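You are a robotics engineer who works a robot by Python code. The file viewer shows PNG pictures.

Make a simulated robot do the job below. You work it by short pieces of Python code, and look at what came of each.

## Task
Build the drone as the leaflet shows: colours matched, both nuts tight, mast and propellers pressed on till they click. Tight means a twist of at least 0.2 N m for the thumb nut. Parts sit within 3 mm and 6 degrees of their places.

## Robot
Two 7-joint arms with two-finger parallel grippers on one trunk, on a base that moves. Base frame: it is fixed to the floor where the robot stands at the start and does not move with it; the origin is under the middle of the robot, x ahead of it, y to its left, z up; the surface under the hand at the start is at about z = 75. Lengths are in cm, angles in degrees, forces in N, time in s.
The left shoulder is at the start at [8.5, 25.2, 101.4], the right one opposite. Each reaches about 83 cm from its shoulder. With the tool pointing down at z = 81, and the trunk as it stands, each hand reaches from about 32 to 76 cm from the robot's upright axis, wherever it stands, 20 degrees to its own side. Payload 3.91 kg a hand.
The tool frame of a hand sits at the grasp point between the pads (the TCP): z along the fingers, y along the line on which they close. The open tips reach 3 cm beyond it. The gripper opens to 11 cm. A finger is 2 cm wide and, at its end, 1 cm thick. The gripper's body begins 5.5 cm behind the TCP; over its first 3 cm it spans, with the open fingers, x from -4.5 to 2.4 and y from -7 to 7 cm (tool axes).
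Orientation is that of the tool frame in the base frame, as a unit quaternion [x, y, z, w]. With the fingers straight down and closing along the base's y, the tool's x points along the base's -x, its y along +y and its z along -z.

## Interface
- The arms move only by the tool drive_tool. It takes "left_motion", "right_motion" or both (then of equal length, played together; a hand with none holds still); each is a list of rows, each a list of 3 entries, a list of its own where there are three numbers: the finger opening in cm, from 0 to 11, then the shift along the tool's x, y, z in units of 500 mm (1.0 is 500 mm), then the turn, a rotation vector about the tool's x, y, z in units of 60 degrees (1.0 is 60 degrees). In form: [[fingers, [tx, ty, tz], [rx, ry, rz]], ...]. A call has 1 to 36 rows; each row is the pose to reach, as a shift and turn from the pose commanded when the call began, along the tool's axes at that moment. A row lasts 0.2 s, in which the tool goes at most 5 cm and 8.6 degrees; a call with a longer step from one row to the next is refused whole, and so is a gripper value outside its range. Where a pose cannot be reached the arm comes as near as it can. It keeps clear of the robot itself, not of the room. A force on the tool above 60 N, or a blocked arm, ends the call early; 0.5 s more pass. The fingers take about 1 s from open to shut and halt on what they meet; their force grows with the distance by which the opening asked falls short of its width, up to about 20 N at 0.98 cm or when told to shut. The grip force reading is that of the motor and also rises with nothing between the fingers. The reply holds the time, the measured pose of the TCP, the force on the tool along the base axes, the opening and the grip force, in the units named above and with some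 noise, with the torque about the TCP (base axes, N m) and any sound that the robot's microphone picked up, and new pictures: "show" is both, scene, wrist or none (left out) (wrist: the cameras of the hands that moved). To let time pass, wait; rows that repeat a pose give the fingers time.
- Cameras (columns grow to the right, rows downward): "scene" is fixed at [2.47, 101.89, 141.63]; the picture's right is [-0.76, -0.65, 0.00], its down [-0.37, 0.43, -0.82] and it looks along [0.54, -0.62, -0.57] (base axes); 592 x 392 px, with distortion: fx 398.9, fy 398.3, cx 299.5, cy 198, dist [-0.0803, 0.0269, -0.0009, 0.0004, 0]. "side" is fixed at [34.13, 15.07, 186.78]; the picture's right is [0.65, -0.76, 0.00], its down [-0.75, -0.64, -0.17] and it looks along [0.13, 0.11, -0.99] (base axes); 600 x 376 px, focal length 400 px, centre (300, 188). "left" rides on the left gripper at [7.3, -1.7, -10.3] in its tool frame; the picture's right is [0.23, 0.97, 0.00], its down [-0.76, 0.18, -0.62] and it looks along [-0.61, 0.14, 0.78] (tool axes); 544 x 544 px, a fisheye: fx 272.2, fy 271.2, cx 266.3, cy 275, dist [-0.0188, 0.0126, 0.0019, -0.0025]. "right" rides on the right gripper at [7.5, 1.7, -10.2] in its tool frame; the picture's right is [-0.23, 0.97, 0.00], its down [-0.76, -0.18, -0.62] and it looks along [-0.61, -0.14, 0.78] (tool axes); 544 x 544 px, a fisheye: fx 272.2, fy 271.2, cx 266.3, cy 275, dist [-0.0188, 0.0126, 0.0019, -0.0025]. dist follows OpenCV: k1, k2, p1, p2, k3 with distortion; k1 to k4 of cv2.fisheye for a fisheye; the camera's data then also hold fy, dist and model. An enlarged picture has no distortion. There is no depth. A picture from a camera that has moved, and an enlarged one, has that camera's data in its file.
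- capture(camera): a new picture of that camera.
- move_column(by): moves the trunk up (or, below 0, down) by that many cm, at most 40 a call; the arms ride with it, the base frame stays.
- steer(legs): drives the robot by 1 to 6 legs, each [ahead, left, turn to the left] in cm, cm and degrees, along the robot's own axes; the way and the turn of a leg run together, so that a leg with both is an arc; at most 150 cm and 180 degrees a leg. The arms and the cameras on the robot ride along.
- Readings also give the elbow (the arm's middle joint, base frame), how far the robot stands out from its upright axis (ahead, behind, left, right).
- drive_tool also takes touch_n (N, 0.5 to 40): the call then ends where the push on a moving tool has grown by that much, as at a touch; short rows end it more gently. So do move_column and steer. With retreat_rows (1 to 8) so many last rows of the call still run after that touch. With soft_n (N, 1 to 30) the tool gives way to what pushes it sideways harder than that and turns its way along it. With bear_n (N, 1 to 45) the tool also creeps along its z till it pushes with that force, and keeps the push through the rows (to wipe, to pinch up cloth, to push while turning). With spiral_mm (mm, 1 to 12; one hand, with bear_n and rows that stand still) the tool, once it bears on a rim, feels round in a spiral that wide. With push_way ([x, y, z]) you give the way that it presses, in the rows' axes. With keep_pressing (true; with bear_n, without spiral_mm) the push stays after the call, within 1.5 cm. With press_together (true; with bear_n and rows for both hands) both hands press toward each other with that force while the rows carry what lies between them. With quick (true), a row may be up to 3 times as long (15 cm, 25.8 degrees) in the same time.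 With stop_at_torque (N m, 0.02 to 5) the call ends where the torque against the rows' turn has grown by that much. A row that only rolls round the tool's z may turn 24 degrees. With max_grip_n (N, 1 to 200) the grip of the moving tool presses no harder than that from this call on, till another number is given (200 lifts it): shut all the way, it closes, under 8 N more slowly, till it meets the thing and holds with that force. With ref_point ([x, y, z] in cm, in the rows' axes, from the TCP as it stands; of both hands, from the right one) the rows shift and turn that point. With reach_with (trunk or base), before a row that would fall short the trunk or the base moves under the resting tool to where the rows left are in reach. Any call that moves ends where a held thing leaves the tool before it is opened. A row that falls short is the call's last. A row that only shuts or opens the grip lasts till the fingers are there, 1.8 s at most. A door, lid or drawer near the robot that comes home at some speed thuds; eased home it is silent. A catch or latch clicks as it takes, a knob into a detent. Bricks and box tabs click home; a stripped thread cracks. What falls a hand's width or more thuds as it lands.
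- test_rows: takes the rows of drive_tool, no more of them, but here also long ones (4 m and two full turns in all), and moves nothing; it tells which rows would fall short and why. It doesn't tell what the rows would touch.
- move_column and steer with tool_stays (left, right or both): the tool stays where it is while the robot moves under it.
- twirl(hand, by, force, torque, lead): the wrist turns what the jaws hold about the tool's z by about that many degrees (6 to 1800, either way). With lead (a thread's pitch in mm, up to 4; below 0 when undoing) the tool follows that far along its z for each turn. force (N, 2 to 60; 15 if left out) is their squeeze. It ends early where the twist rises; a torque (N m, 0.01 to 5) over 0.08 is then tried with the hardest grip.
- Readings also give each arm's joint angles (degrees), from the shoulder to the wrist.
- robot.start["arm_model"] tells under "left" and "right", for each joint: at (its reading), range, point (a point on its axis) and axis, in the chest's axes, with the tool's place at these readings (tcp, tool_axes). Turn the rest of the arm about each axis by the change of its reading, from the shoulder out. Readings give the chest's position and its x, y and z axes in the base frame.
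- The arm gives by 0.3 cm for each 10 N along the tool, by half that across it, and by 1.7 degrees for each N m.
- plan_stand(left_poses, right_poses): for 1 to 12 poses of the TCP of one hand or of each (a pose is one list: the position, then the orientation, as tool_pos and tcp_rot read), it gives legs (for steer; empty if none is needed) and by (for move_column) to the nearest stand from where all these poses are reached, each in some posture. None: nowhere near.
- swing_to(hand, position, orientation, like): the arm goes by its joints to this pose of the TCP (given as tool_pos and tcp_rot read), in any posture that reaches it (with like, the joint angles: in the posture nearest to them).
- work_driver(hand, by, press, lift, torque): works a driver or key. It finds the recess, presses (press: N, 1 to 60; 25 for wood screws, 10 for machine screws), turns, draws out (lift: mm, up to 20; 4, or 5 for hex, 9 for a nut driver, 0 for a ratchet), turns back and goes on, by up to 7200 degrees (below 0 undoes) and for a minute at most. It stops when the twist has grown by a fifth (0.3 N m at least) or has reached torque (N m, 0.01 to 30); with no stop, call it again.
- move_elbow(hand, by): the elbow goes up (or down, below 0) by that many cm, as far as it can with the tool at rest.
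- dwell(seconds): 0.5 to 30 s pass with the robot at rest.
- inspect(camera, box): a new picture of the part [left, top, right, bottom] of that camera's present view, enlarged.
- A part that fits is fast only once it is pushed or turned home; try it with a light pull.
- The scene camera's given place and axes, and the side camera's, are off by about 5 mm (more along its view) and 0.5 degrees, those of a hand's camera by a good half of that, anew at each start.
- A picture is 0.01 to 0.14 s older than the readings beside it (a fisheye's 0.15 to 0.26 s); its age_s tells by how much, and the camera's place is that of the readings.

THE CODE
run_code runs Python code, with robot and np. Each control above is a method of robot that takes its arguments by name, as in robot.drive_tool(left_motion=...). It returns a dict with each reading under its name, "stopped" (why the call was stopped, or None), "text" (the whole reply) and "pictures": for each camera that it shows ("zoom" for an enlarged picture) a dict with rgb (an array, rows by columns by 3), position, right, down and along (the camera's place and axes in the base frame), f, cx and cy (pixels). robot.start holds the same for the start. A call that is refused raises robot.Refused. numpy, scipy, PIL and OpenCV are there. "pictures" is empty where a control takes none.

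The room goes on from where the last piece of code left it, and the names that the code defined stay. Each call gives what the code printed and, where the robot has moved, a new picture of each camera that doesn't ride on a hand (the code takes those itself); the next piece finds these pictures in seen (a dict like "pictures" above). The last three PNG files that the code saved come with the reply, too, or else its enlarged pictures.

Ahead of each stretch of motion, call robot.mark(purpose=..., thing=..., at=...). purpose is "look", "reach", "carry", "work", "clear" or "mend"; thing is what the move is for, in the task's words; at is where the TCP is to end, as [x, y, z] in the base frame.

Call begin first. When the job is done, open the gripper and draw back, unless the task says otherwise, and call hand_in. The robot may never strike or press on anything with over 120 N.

Request:
begin()

```text
The code runs in /workdir/runs/start0.
t: 0.0
left_tool_pos: [38.75, 19.0, 112.71]
left_tcp_rot: [-0.001, 1.0, 0.0, 0.002]
left_ft_force: [-1.0, -0.3, 0.7]
left_ft_torque: [0.01, 0.03, 0.06]
left_width: 11.0
left_finger_force: 0.1
left_joint angles: [11.1, 141.7, 62.5, 106.1, 141.4, -95.9, 57.8]
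left_elbow: [20.89, 43.88, 126.38]
right_tool_pos: [35.91, -6.47, 112.84]
right_tcp_rot: [0.0, 1.0, 0.001, 0.001]
right_ft_force: [-0.5, -0.2, -0.3]
right_ft_torque: [0.01, -0.04, -0.03]
right_width: 11.02
right_finger_force: 0.1
right_joint angles: [153.8, 20.1, -66.5, 101.8, -53.5, 113.4, -84.7]
right_elbow: [36.09, -34.11, 117.96]
trunk travel left (down, up): [-27.4, 24.0]
robot x, y, heading: [-0.14, -0.09, -0.0]
stands out: [43.9, 31.9, 51.3, 40.9]
chest position: [6.82, -0.09, 102.64]
chest axes: [[0.8195, 0.0, -0.5731], [0.0, 1.0, 0.0], [0.5731, 0.0, 0.8195]]
at 0 s; pictures: scene, side
```

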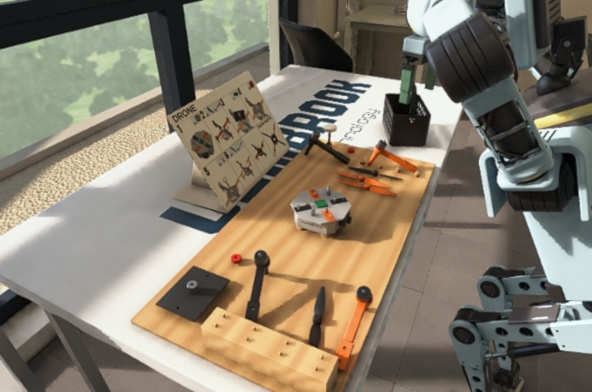

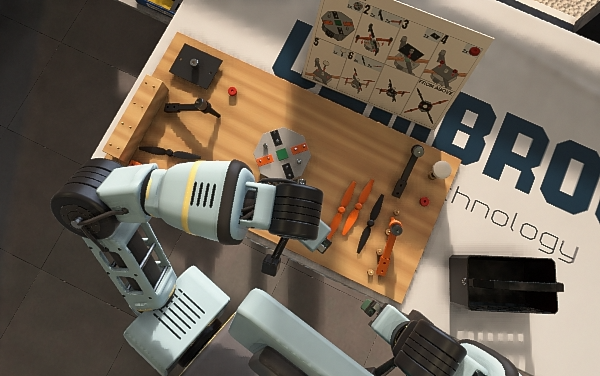

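```python
from PIL import Image
import os
print(robot.start.keys())
def save(p,name):
    Image.fromarray(np.asarray(p['rgb']).astype(np.uint8)).save(name)
r=robot.inspect(camera='side',box=[300,0,500,135]); p=r['pictures']['zoom']; save(p,'a.png'); print({k:v for k,v in p.items() if k!='rgb'}, p['rgb'].shape)
r=robot.inspect(camera='scene',box=[160,65,300,215]); p=r['pictures']['zoom']; save(p,'b.png'); print(p['rgb'].shape)
print(robot.start['arm_model'])
```

```text
dict_keys(['stopped', 'text', 't', 'left_tool_pos', 'left_tcp_rot', 'left_ft_force', 'left_ft_torque', 'left_width', 'left_finger_force', 'left_joint angles', 'left_elbow', 'right_tool_pos', 'right_tcp_rot', 'right_ft_force', 'right_ft_torque', 'right_width', 'right_finger_force', 'right_joint angles', 'right_elbow', 'trunk travel left (down, up)', 'robot x, y, heading', 'stands out', 'chest position', 'chest axes', 'pictures', 'arm_model'])
{'position': array([ 34.13,  15.07, 186.78]), 'right': array([ 0.6535, -0.7569,  0.    ]), 'down': array([-0.7462, -0.6443, -0.1678]), 'along': array([ 0.127 ,  0.1096, -0.9858]), 'f': 1114.5, 'cx': 21.5, 'cy': 523.6, 'age_s': 0.092} (376, 600, 3)
(393, 592, 3)
{'left': {'at': [11.07, 141.74, 62.49, 106.1, 141.36, -95.89, 57.8], 'range': [[-66.0, 170.0], [-23.0, 147.0], [-147.0, 147.0], [2.0, 144.0], [-164.0, 164.0], [-115.0, 115.0], [-172.0, 172.0]], 'point': [[2.0, 18.2, 0.0], [2.0, 25.2, 0.0], [0.49, 31.38, 7.69], [-1.98, 43.72, 27.53], [1.58, 36.66, 34.1], [9.43, 19.09, 42.23], [12.59, 19.09, 37.73]], 'axis': [[0.0, -1.0, 0.0], [0.9814, 0.0, 0.1921], [0.1508, -0.6192, -0.7706], [0.9253, 0.3627, -0.1103], [-0.376, 0.8408, -0.3893], [-0.6926, -0.5342, -0.4848], [-0.5738, 0.0006, 0.819]], 'slides': [False, False, False, False, False, False, False], 'tcp': [20.33, 19.08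, 26.67], 'tool_axes': [[-0.819, -0.0015, -0.5738], [-0.0009, 1.0, -0.0014], [0.5738, -0.0006, -0.819]]}, 'right': {'at': [153.82, 20.14, -66.5, 101.84, -53.53, 113.37, -84.67], 'range': [[-66.0, 170.0], [-23.0, 147.0], [-147.0, 147.0], [2.0, 144.0], [-164.0, 164.0], [-115.0, 115.0], [-172.0, 172.0]], 'point': [[2.0, -18.2, 0.0], [2.0, -25.2, 0.0], [6.14, -28.64, 8.41], [15.13, -34.07, 29.42], [13.27, -25.58, 34.89], [7.03, -6.5, 40.67], [10.19, -6.49, 36.17]], 'axis': [[0.0, -1.0, 0.0], [0.8974, 0.0, -0.4412], [0.4142, -0.3442, 0.8426], [-0.8836, -0.3743, 0.2814], [-0.2989, 0.9133, 0.2765], [-0.8151, -0.0937, -0.5716], [0.574, 0.0014, -0.8188]], 'slides': [False, False, False, False, False, False, False], 'tcp': [17.94, -6.47, 25.11], 'tool_axes': [[-0.8188, -0.0007, -0.574], [-0.0014, 1.0, 0.0008], [0.574, 0.0014, -0.8188]]}}
at 0 s; pictures: a.png, b.png
```

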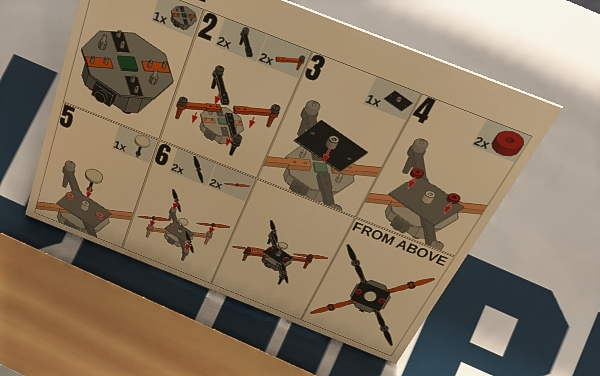

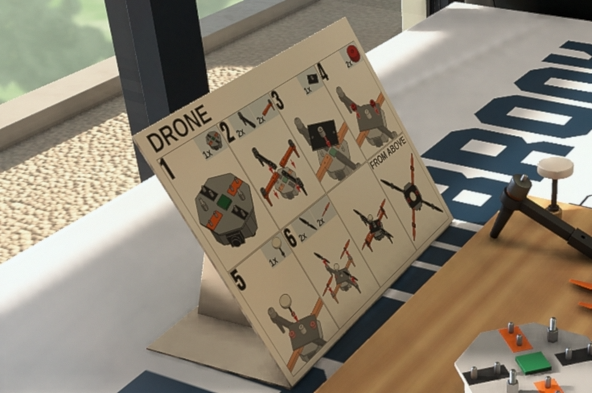

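```python
def zoom(cam,box,name):
    r=robot.inspect(camera=cam,box=[int(b) for b in box]); p=r['pictures']['zoom']; 
    im=Image.fromarray(np.asarray(p['rgb']).astype(np.uint8))
    im=im.resize((im.width*2,im.height*2),Image.LANCZOS)
    im.save(name); return p
z1=zoom('side',[312,0,412,62],'a.png')
z2=zoom('side',[385,15,490,85],'b.png')
z3=zoom('side',[305,40,405,105],'c.png')
```

```text
at 0 s; pictures: a.png, b.png, c.png
```

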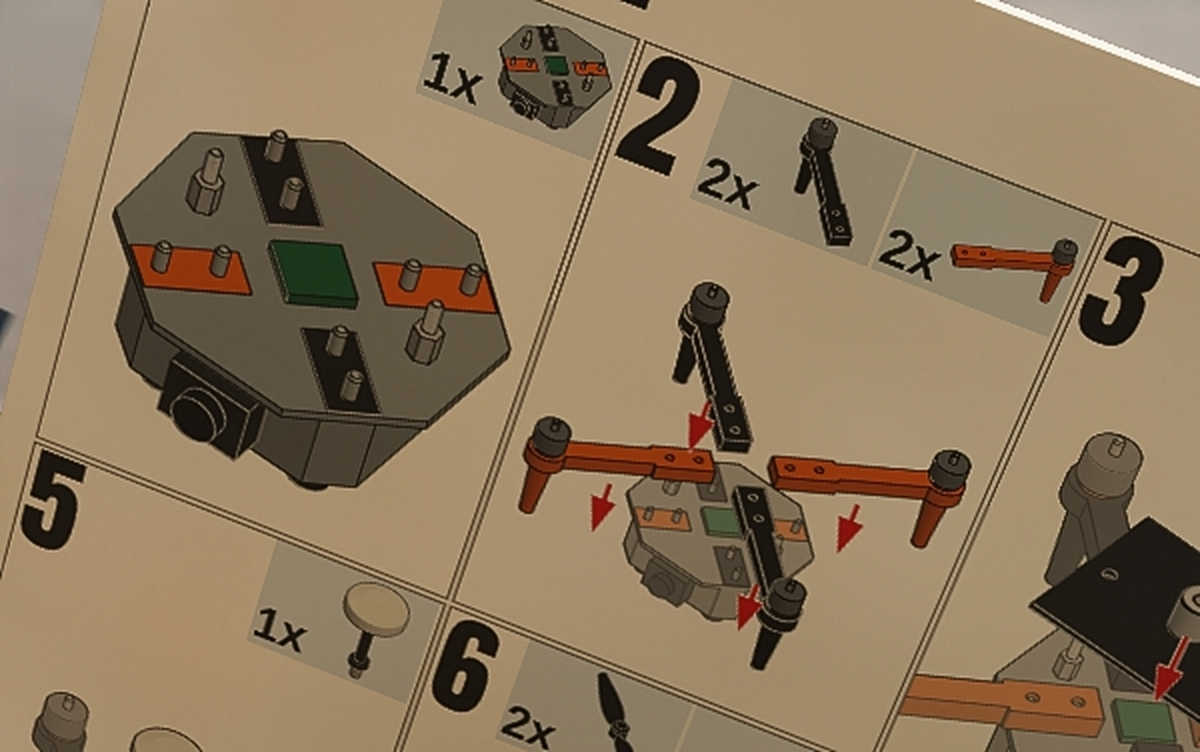

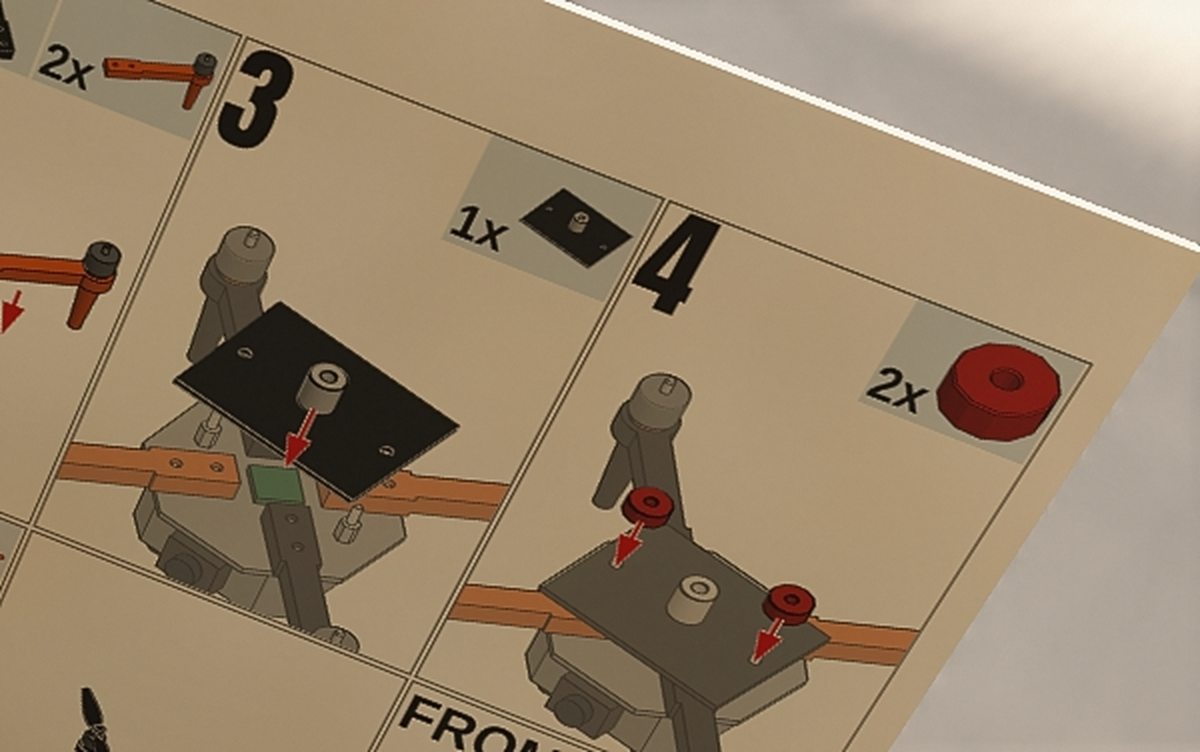

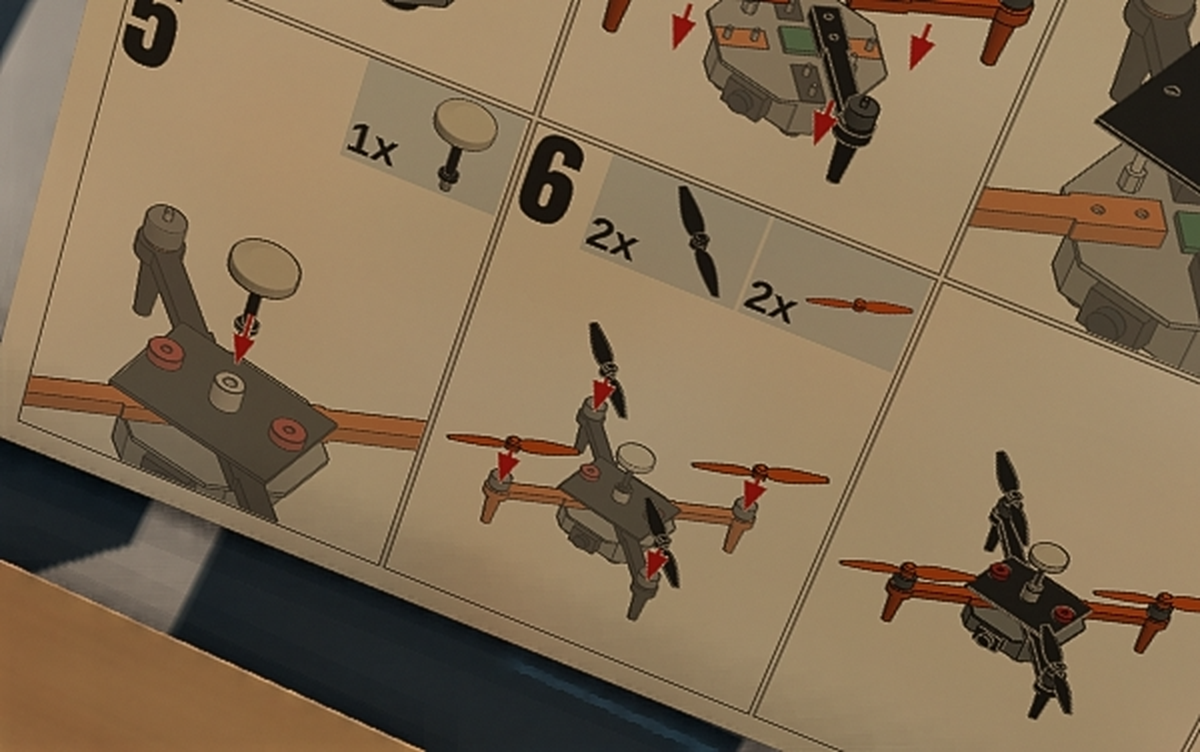

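```python
z4=zoom('side',[365,65,465,130],'a.png')
z5=zoom('side',[235,122,335,185],'b.png')
z6=zoom('scene',[272,178,372,244],'c.png')
```

```text
at 0 s; pictures: a.png, b.png, c.png
```

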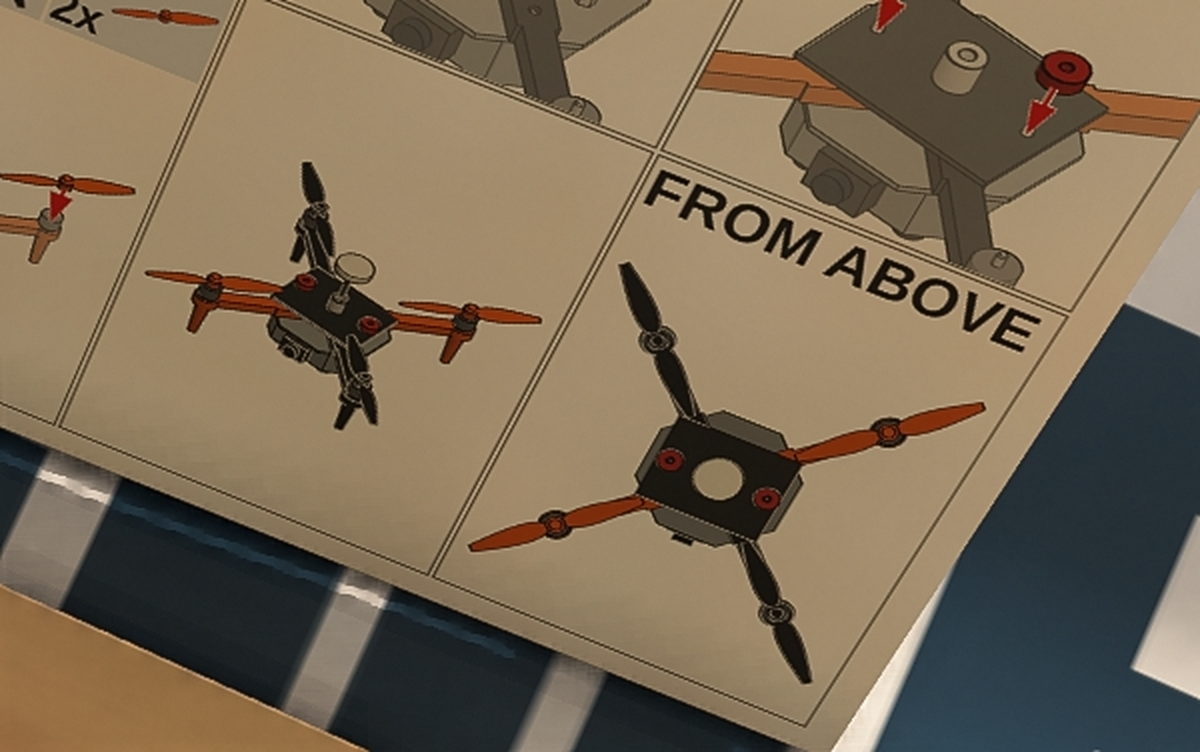

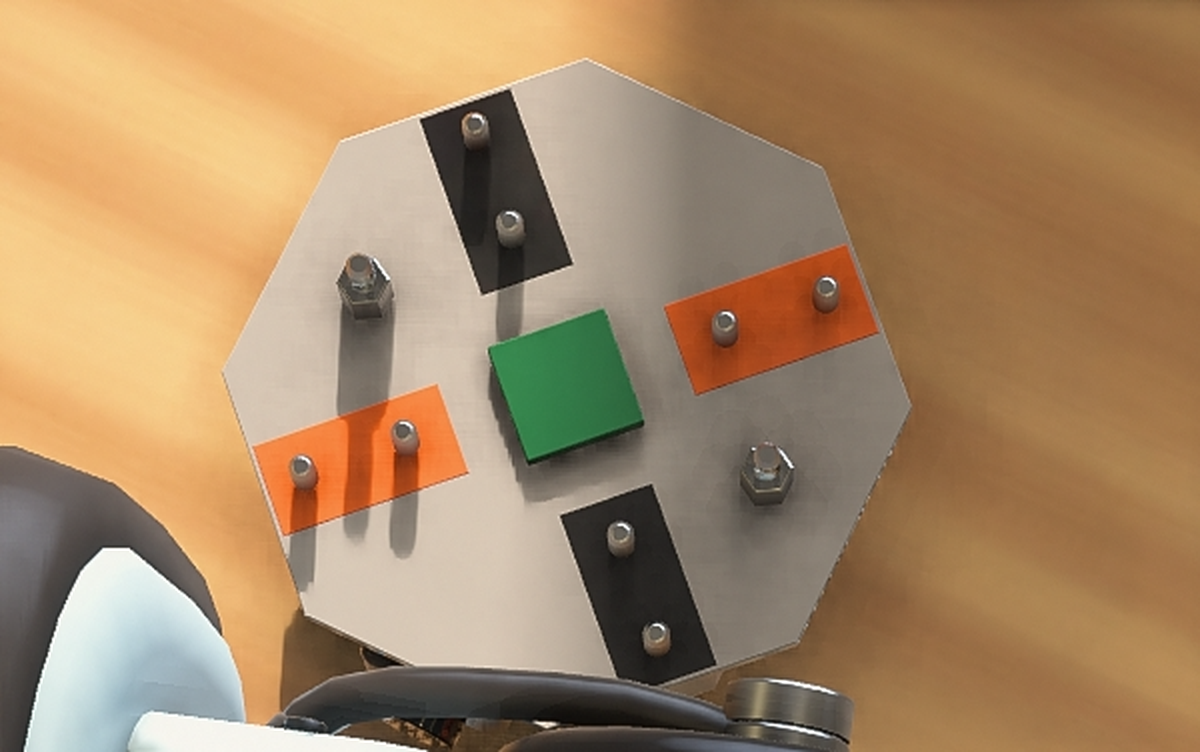

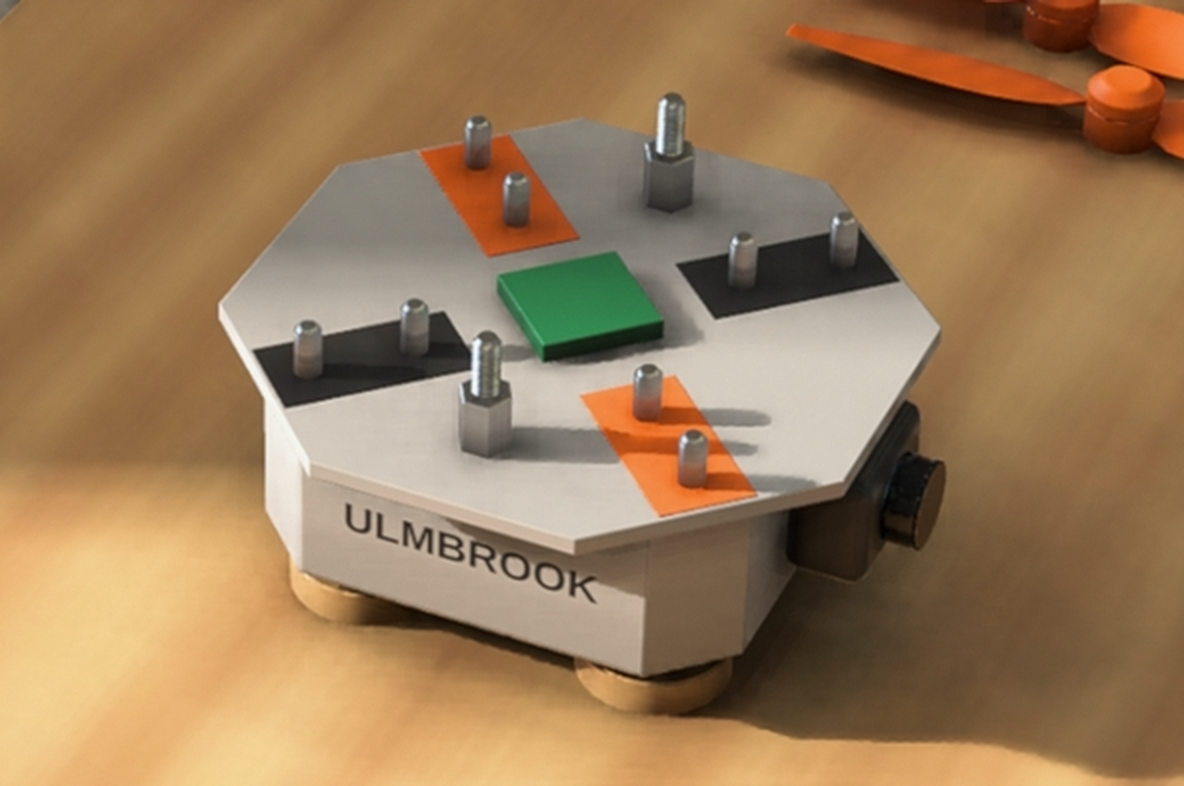

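```python
z7=zoom('side',[100,30,260,180],'a.png')
z8=zoom('side',[310,130,470,300],'b.png')
z9=zoom('scene',[130,235,390,392],'c.png')
```

```text
at 0 s; pictures: a.png, b.png, c.png
```

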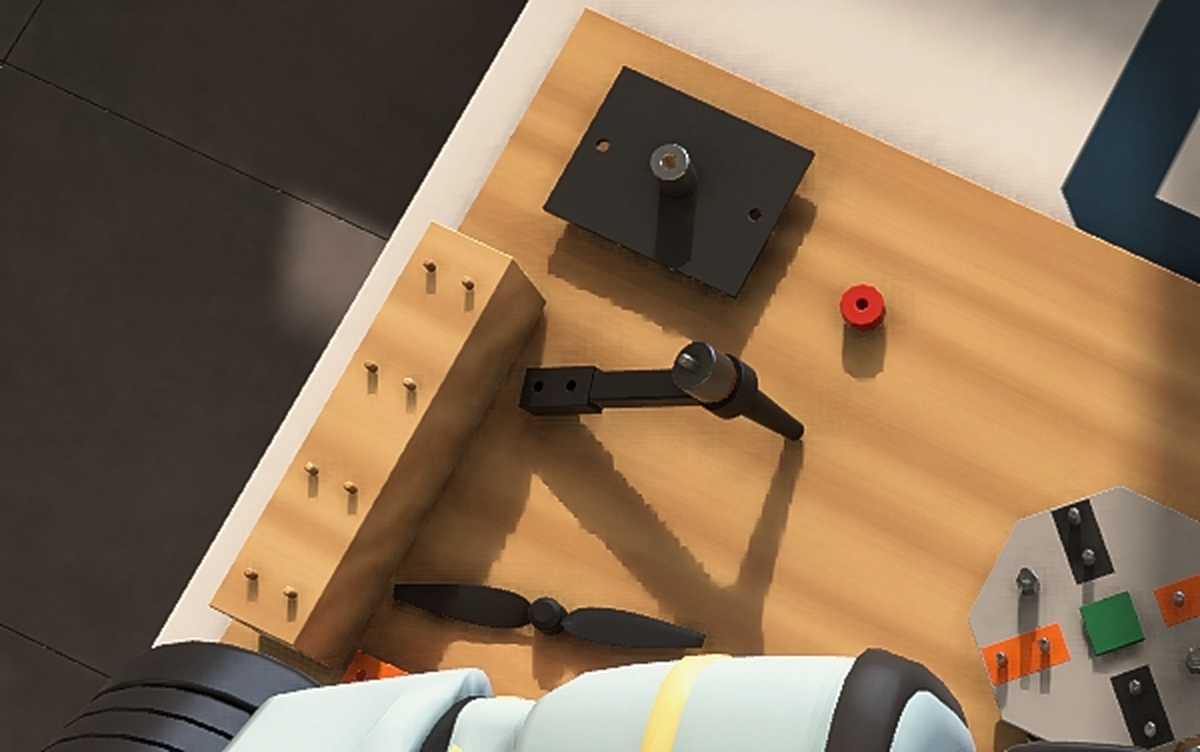

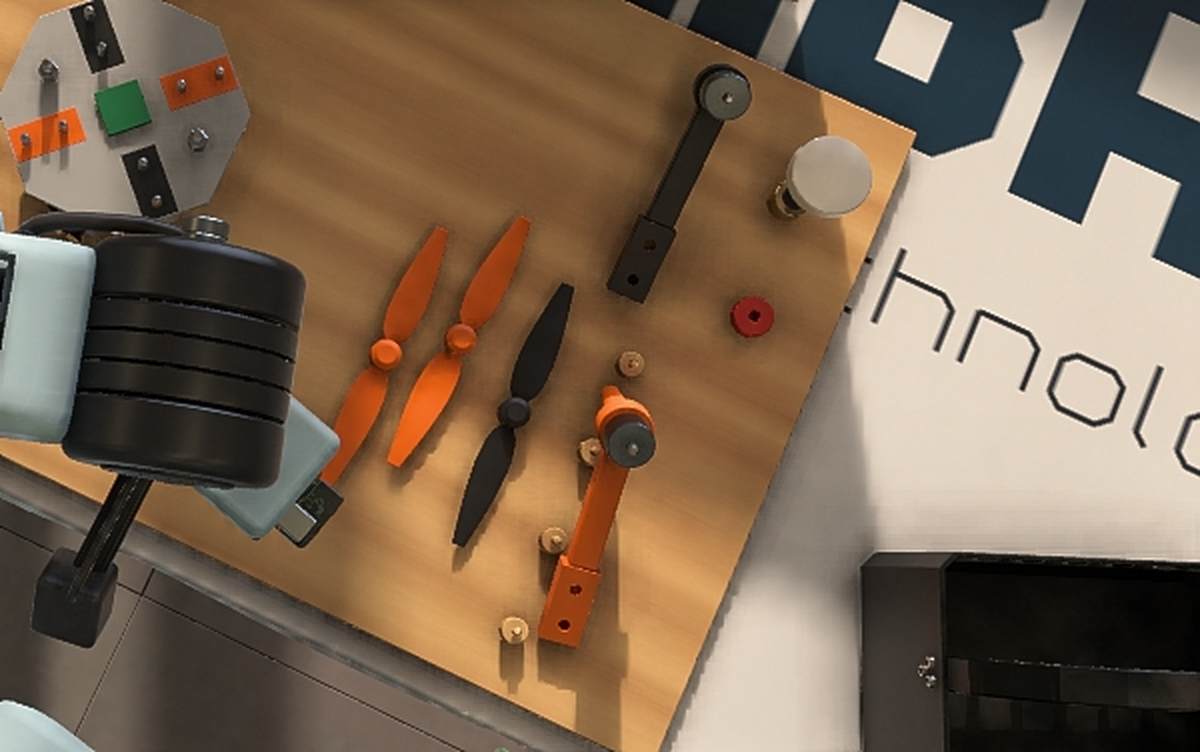

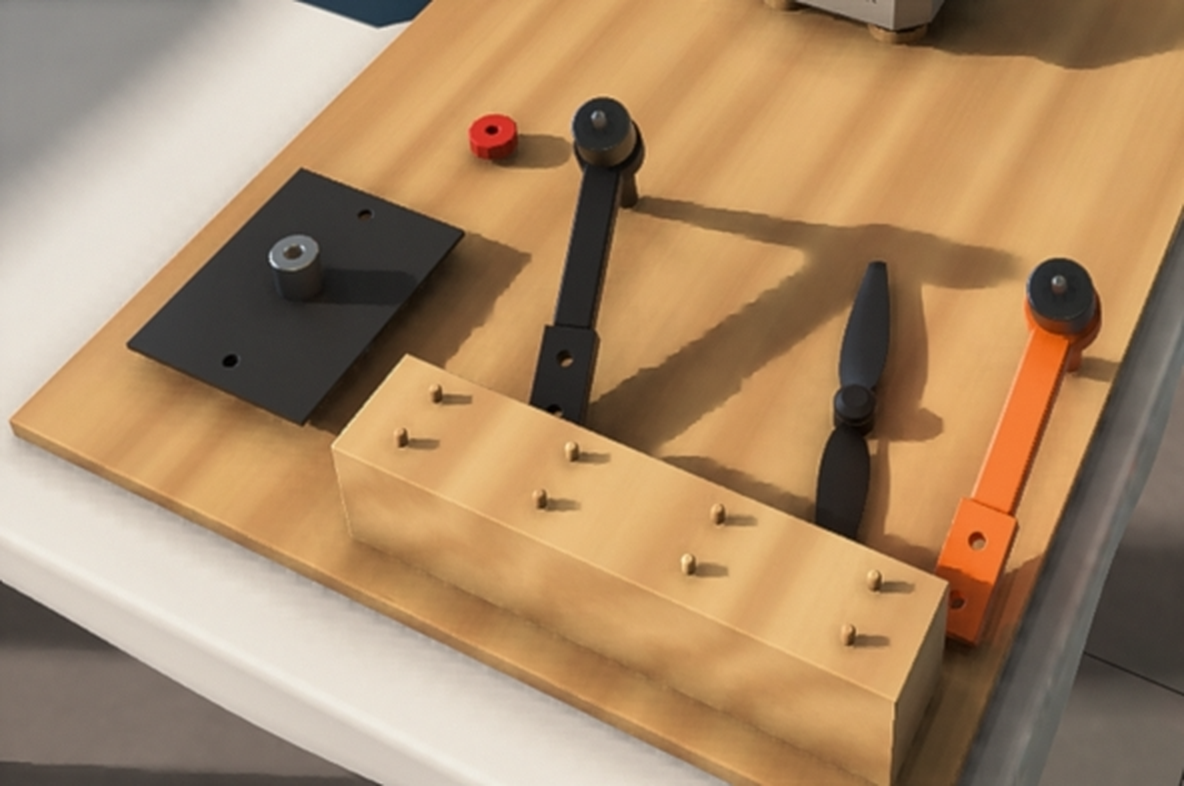

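```python
z10=zoom('scene',[295,115,435,208],'a.png')
r=robot.capture(camera='left'); pl=r['pictures']['left']; Image.fromarray(pl['rgb']).resize((1088,1088),Image.LANCZOS).save('b.png'); print({k:v for k,v in pl.items() if k!='rgb'})
r=robot.capture(camera='right'); pr=r['pictures']['right']; Image.fromarray(pr['rgb']).resize((1088,1088),Image.LANCZOS).save('c.png')
print({k:v for k,v in robot.start['pictures']['scene'].items() if k!='rgb'})
```

```text
{'position': array([ 31.49,  17.45, 123.04]), 'right': array([-0.2292,  0.9734, -0.0014]), 'down': array([0.7603, 0.18  , 0.6242]), 'along': array([ 0.6078,  0.1419, -0.7813]), 'f': 272.2, 'cx': 266.3, 'cy': 275.0, 'fy': 271.2, 'dist': array([-0.0188,  0.0126,  0.0019, -0.0025]), 'model': 'fisheye', 'age_s': 0.231}
{'position': array([  2.47, 101.89, 141.63]), 'right': array([-0.7566, -0.6539,  0.    ]), 'down': array([-0.3706,  0.4288, -0.8239]), 'along': array([ 0.5387, -0.6233, -0.5668]), 'f': 398.9, 'cx': 299.5, 'cy': 198.0, 'fy': 398.3, 'dist': array([-0.0803,  0.0269, -0.0009,  0.0004,  0.    ]), 'model': 'radial', 'age_s': 0.085}
at 0 s; pictures: a.png, b.png, c.png
```

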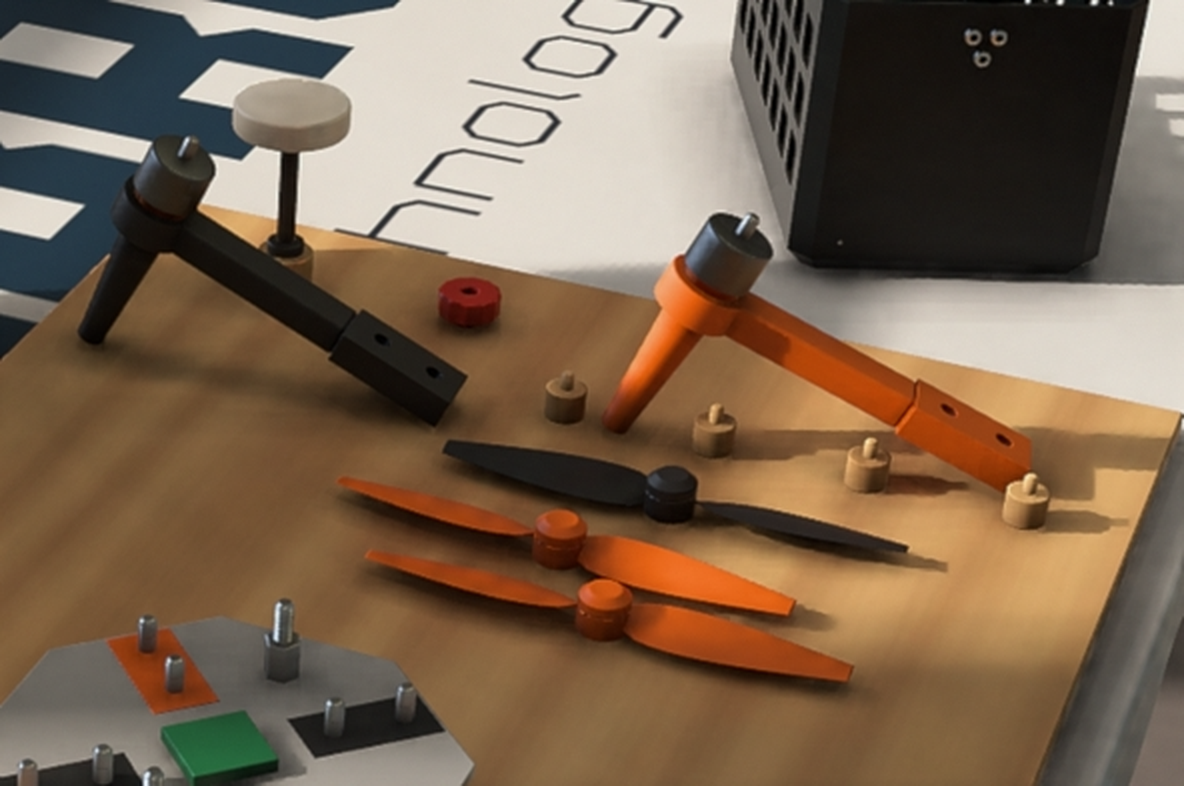

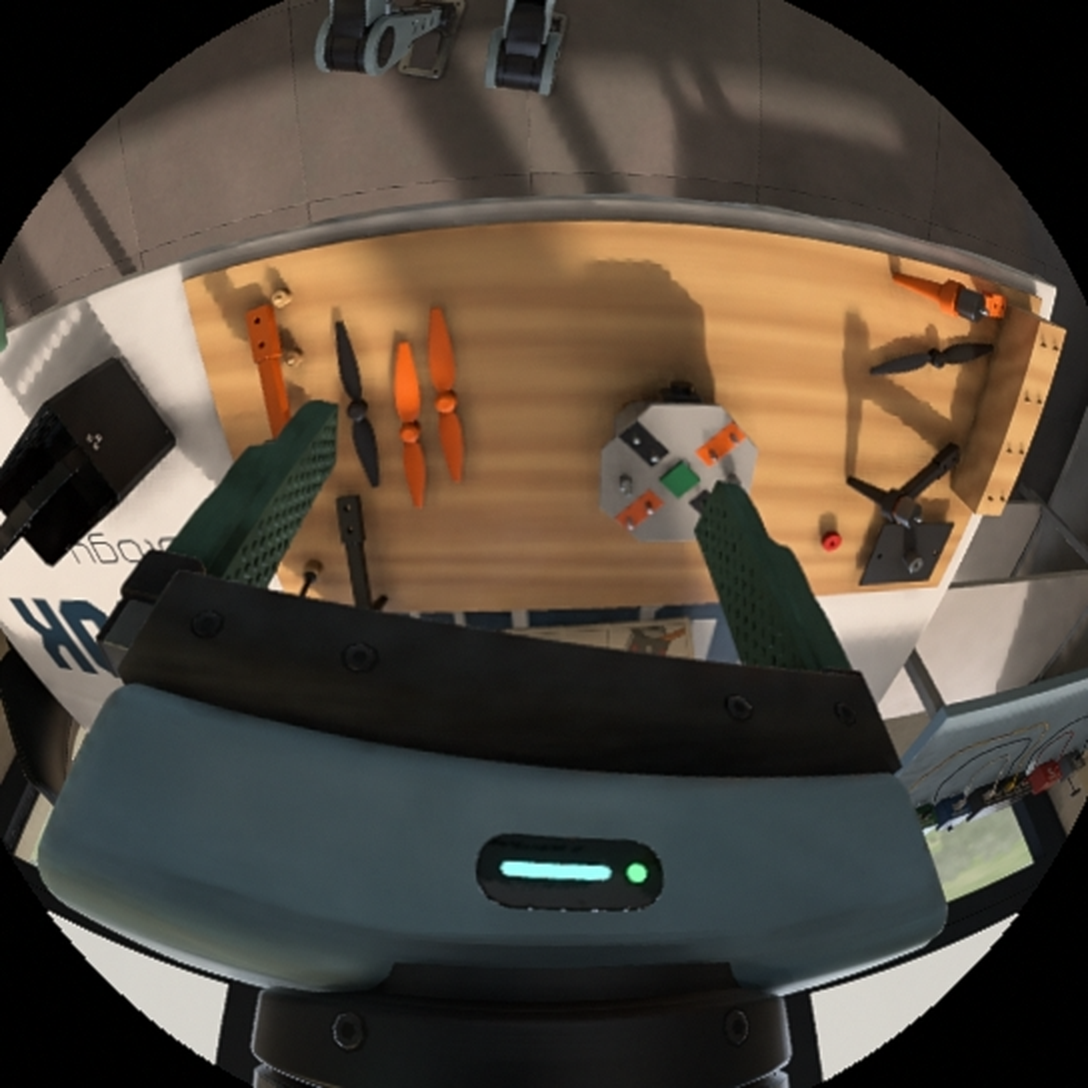

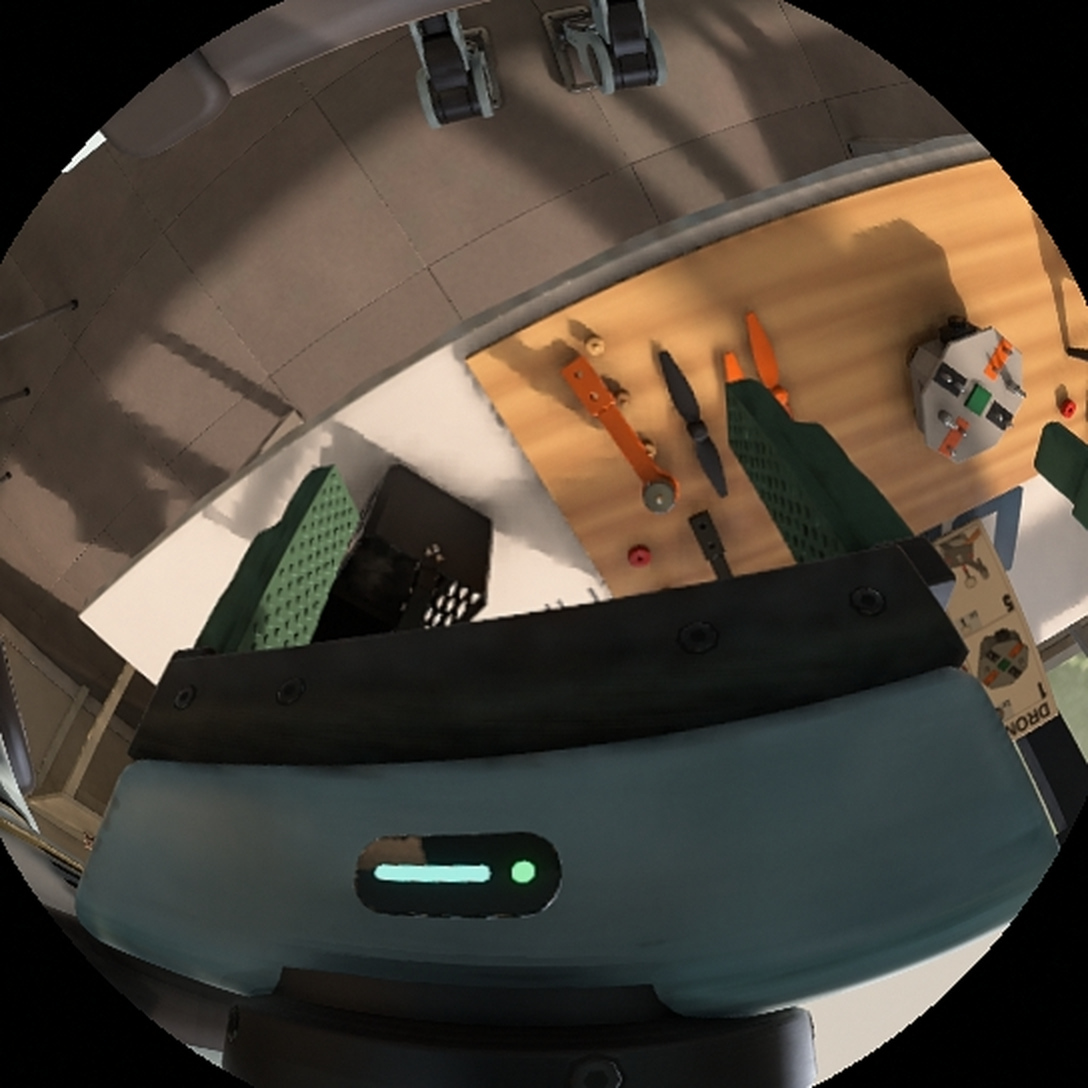

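```python
import cv2, pickle
from scipy.spatial.transform import Rotation as Rot
from scipy.optimize import least_squares
np.set_printoptions(precision=3,suppress=True,linewidth=160)
PICS={}
def pose_of(r,h):
    return np.array(r[h+'_tool_pos'],float), Rot.from_quat(r[h+'_tcp_rot']).as_matrix()
def Z(cam,box,key,fn=None):
    r=robot.inspect(camera=cam,box=[int(round(b)) for b in box]); p=dict(r['pictures']['zoom']); p['cam']=cam
    if cam in('left','right'):
        try: p['tool']=pose_of(r,cam)
        except Exception as e: p['tool']=pose_of(LAST,cam)
    PICS[key]=p
    if fn: show(key,fn)
    return p
def show(key,fn,s=2):
    im=Image.fromarray(np.asarray(PICS[key]['rgb']).astype(np.uint8)); im.resize((im.width*s,im.height*s),Image.LANCZOS).save(fn)
LAST=robot.start
r=robot.inspect(camera='left',box=[295,190,385,280]); print(r.keys()); print(r['text']); print({k:v for k,v in r['pictures']['zoom'].items() if k!='rgb'})
p=Z('left',[295,190,385,280],'L0body','a.png')
p=Z('right',[440,150,530,240],'R0body','b.png'); print({k:v for k,v in p.items() if k!='rgb'})
```

```text
dict_keys(['stopped', 'text', '5.26 times; it has an f, cx and cy of its own', 'pictures'])
5.26 times; it has an f, cx and cy of its own
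{'position': array([ 31.49,  17.45, 123.04]), 'right': array([-0.229,  0.973, -0.001]), 'down': array([0.76 , 0.18 , 0.624]), 'along': array([ 0.608,  0.142, -0.781]), 'f': 1431.3, 'cx': -151.6, 'cy': 507.9, 'age_s': 0.231}
{'position': array([ 28.58,  -4.7 , 123.01]), 'right': array([0.227, 0.974, 0.002]), 'down': array([ 0.761, -0.178,  0.624]), 'along': array([ 0.608, -0.14 , -0.781]), 'f': 581.0, 'cx': -437.4, 'cy': 549.4, 'age_s': 0.227, 'cam': 'right', 'tool': (array([ 35.91,  -6.47, 112.84]), array([[-1.   , -0.   ,  0.002],
       [ 0.   ,  1.   ,  0.002],
       [-0.002,  0.002, -1.   ]]))}
at 0 s; pictures: a.png, b.png
```

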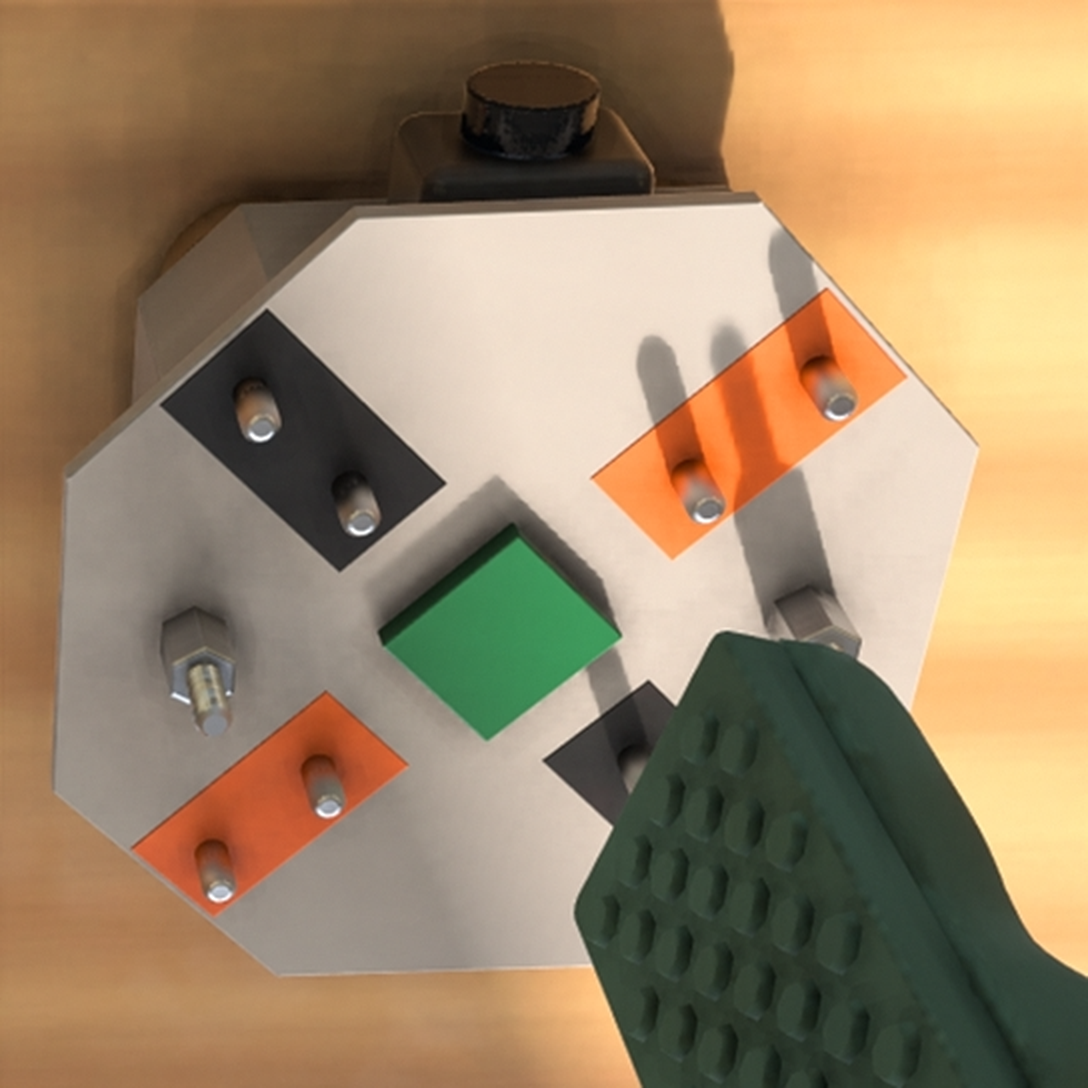

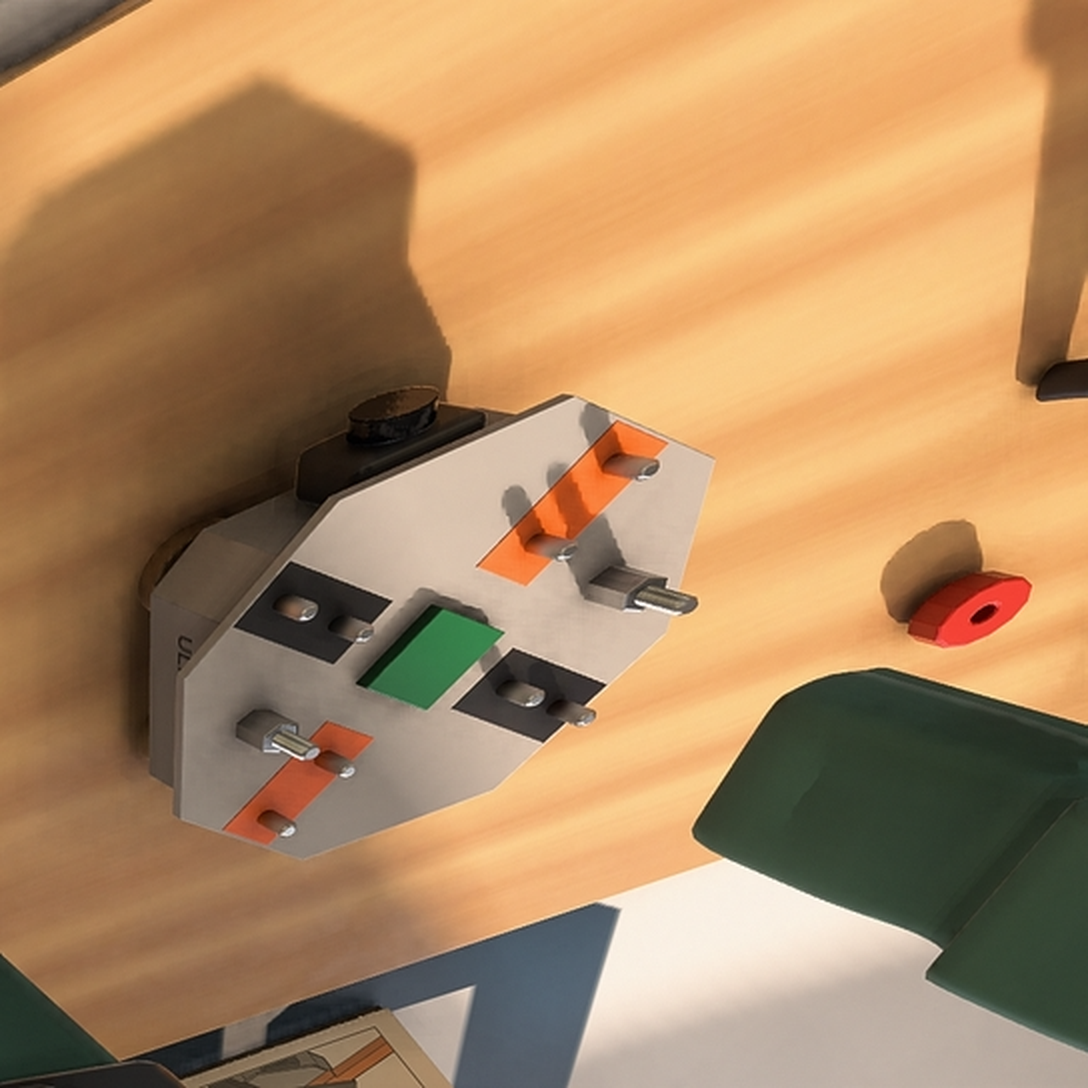

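```python
for k,p,c in [('S0body',z5,'side'),('C0body',z6,'scene'),('S0left',z7,'side'),('S0right',z8,'side'),('C0left',z9,'scene'),('C0right',z10,'scene')]:
    p=dict(p); p['cam']=c; PICS[k]=p
Z('side',[150,40,250,125],'S0a1','a.png')
Z('scene',[195,243,295,325],'C0a1','b.png')
Z('left',[405,205,500,300],'L0a1','c.png');
```

```text
at 0 s; pictures: a.png, b.png, c.png
```

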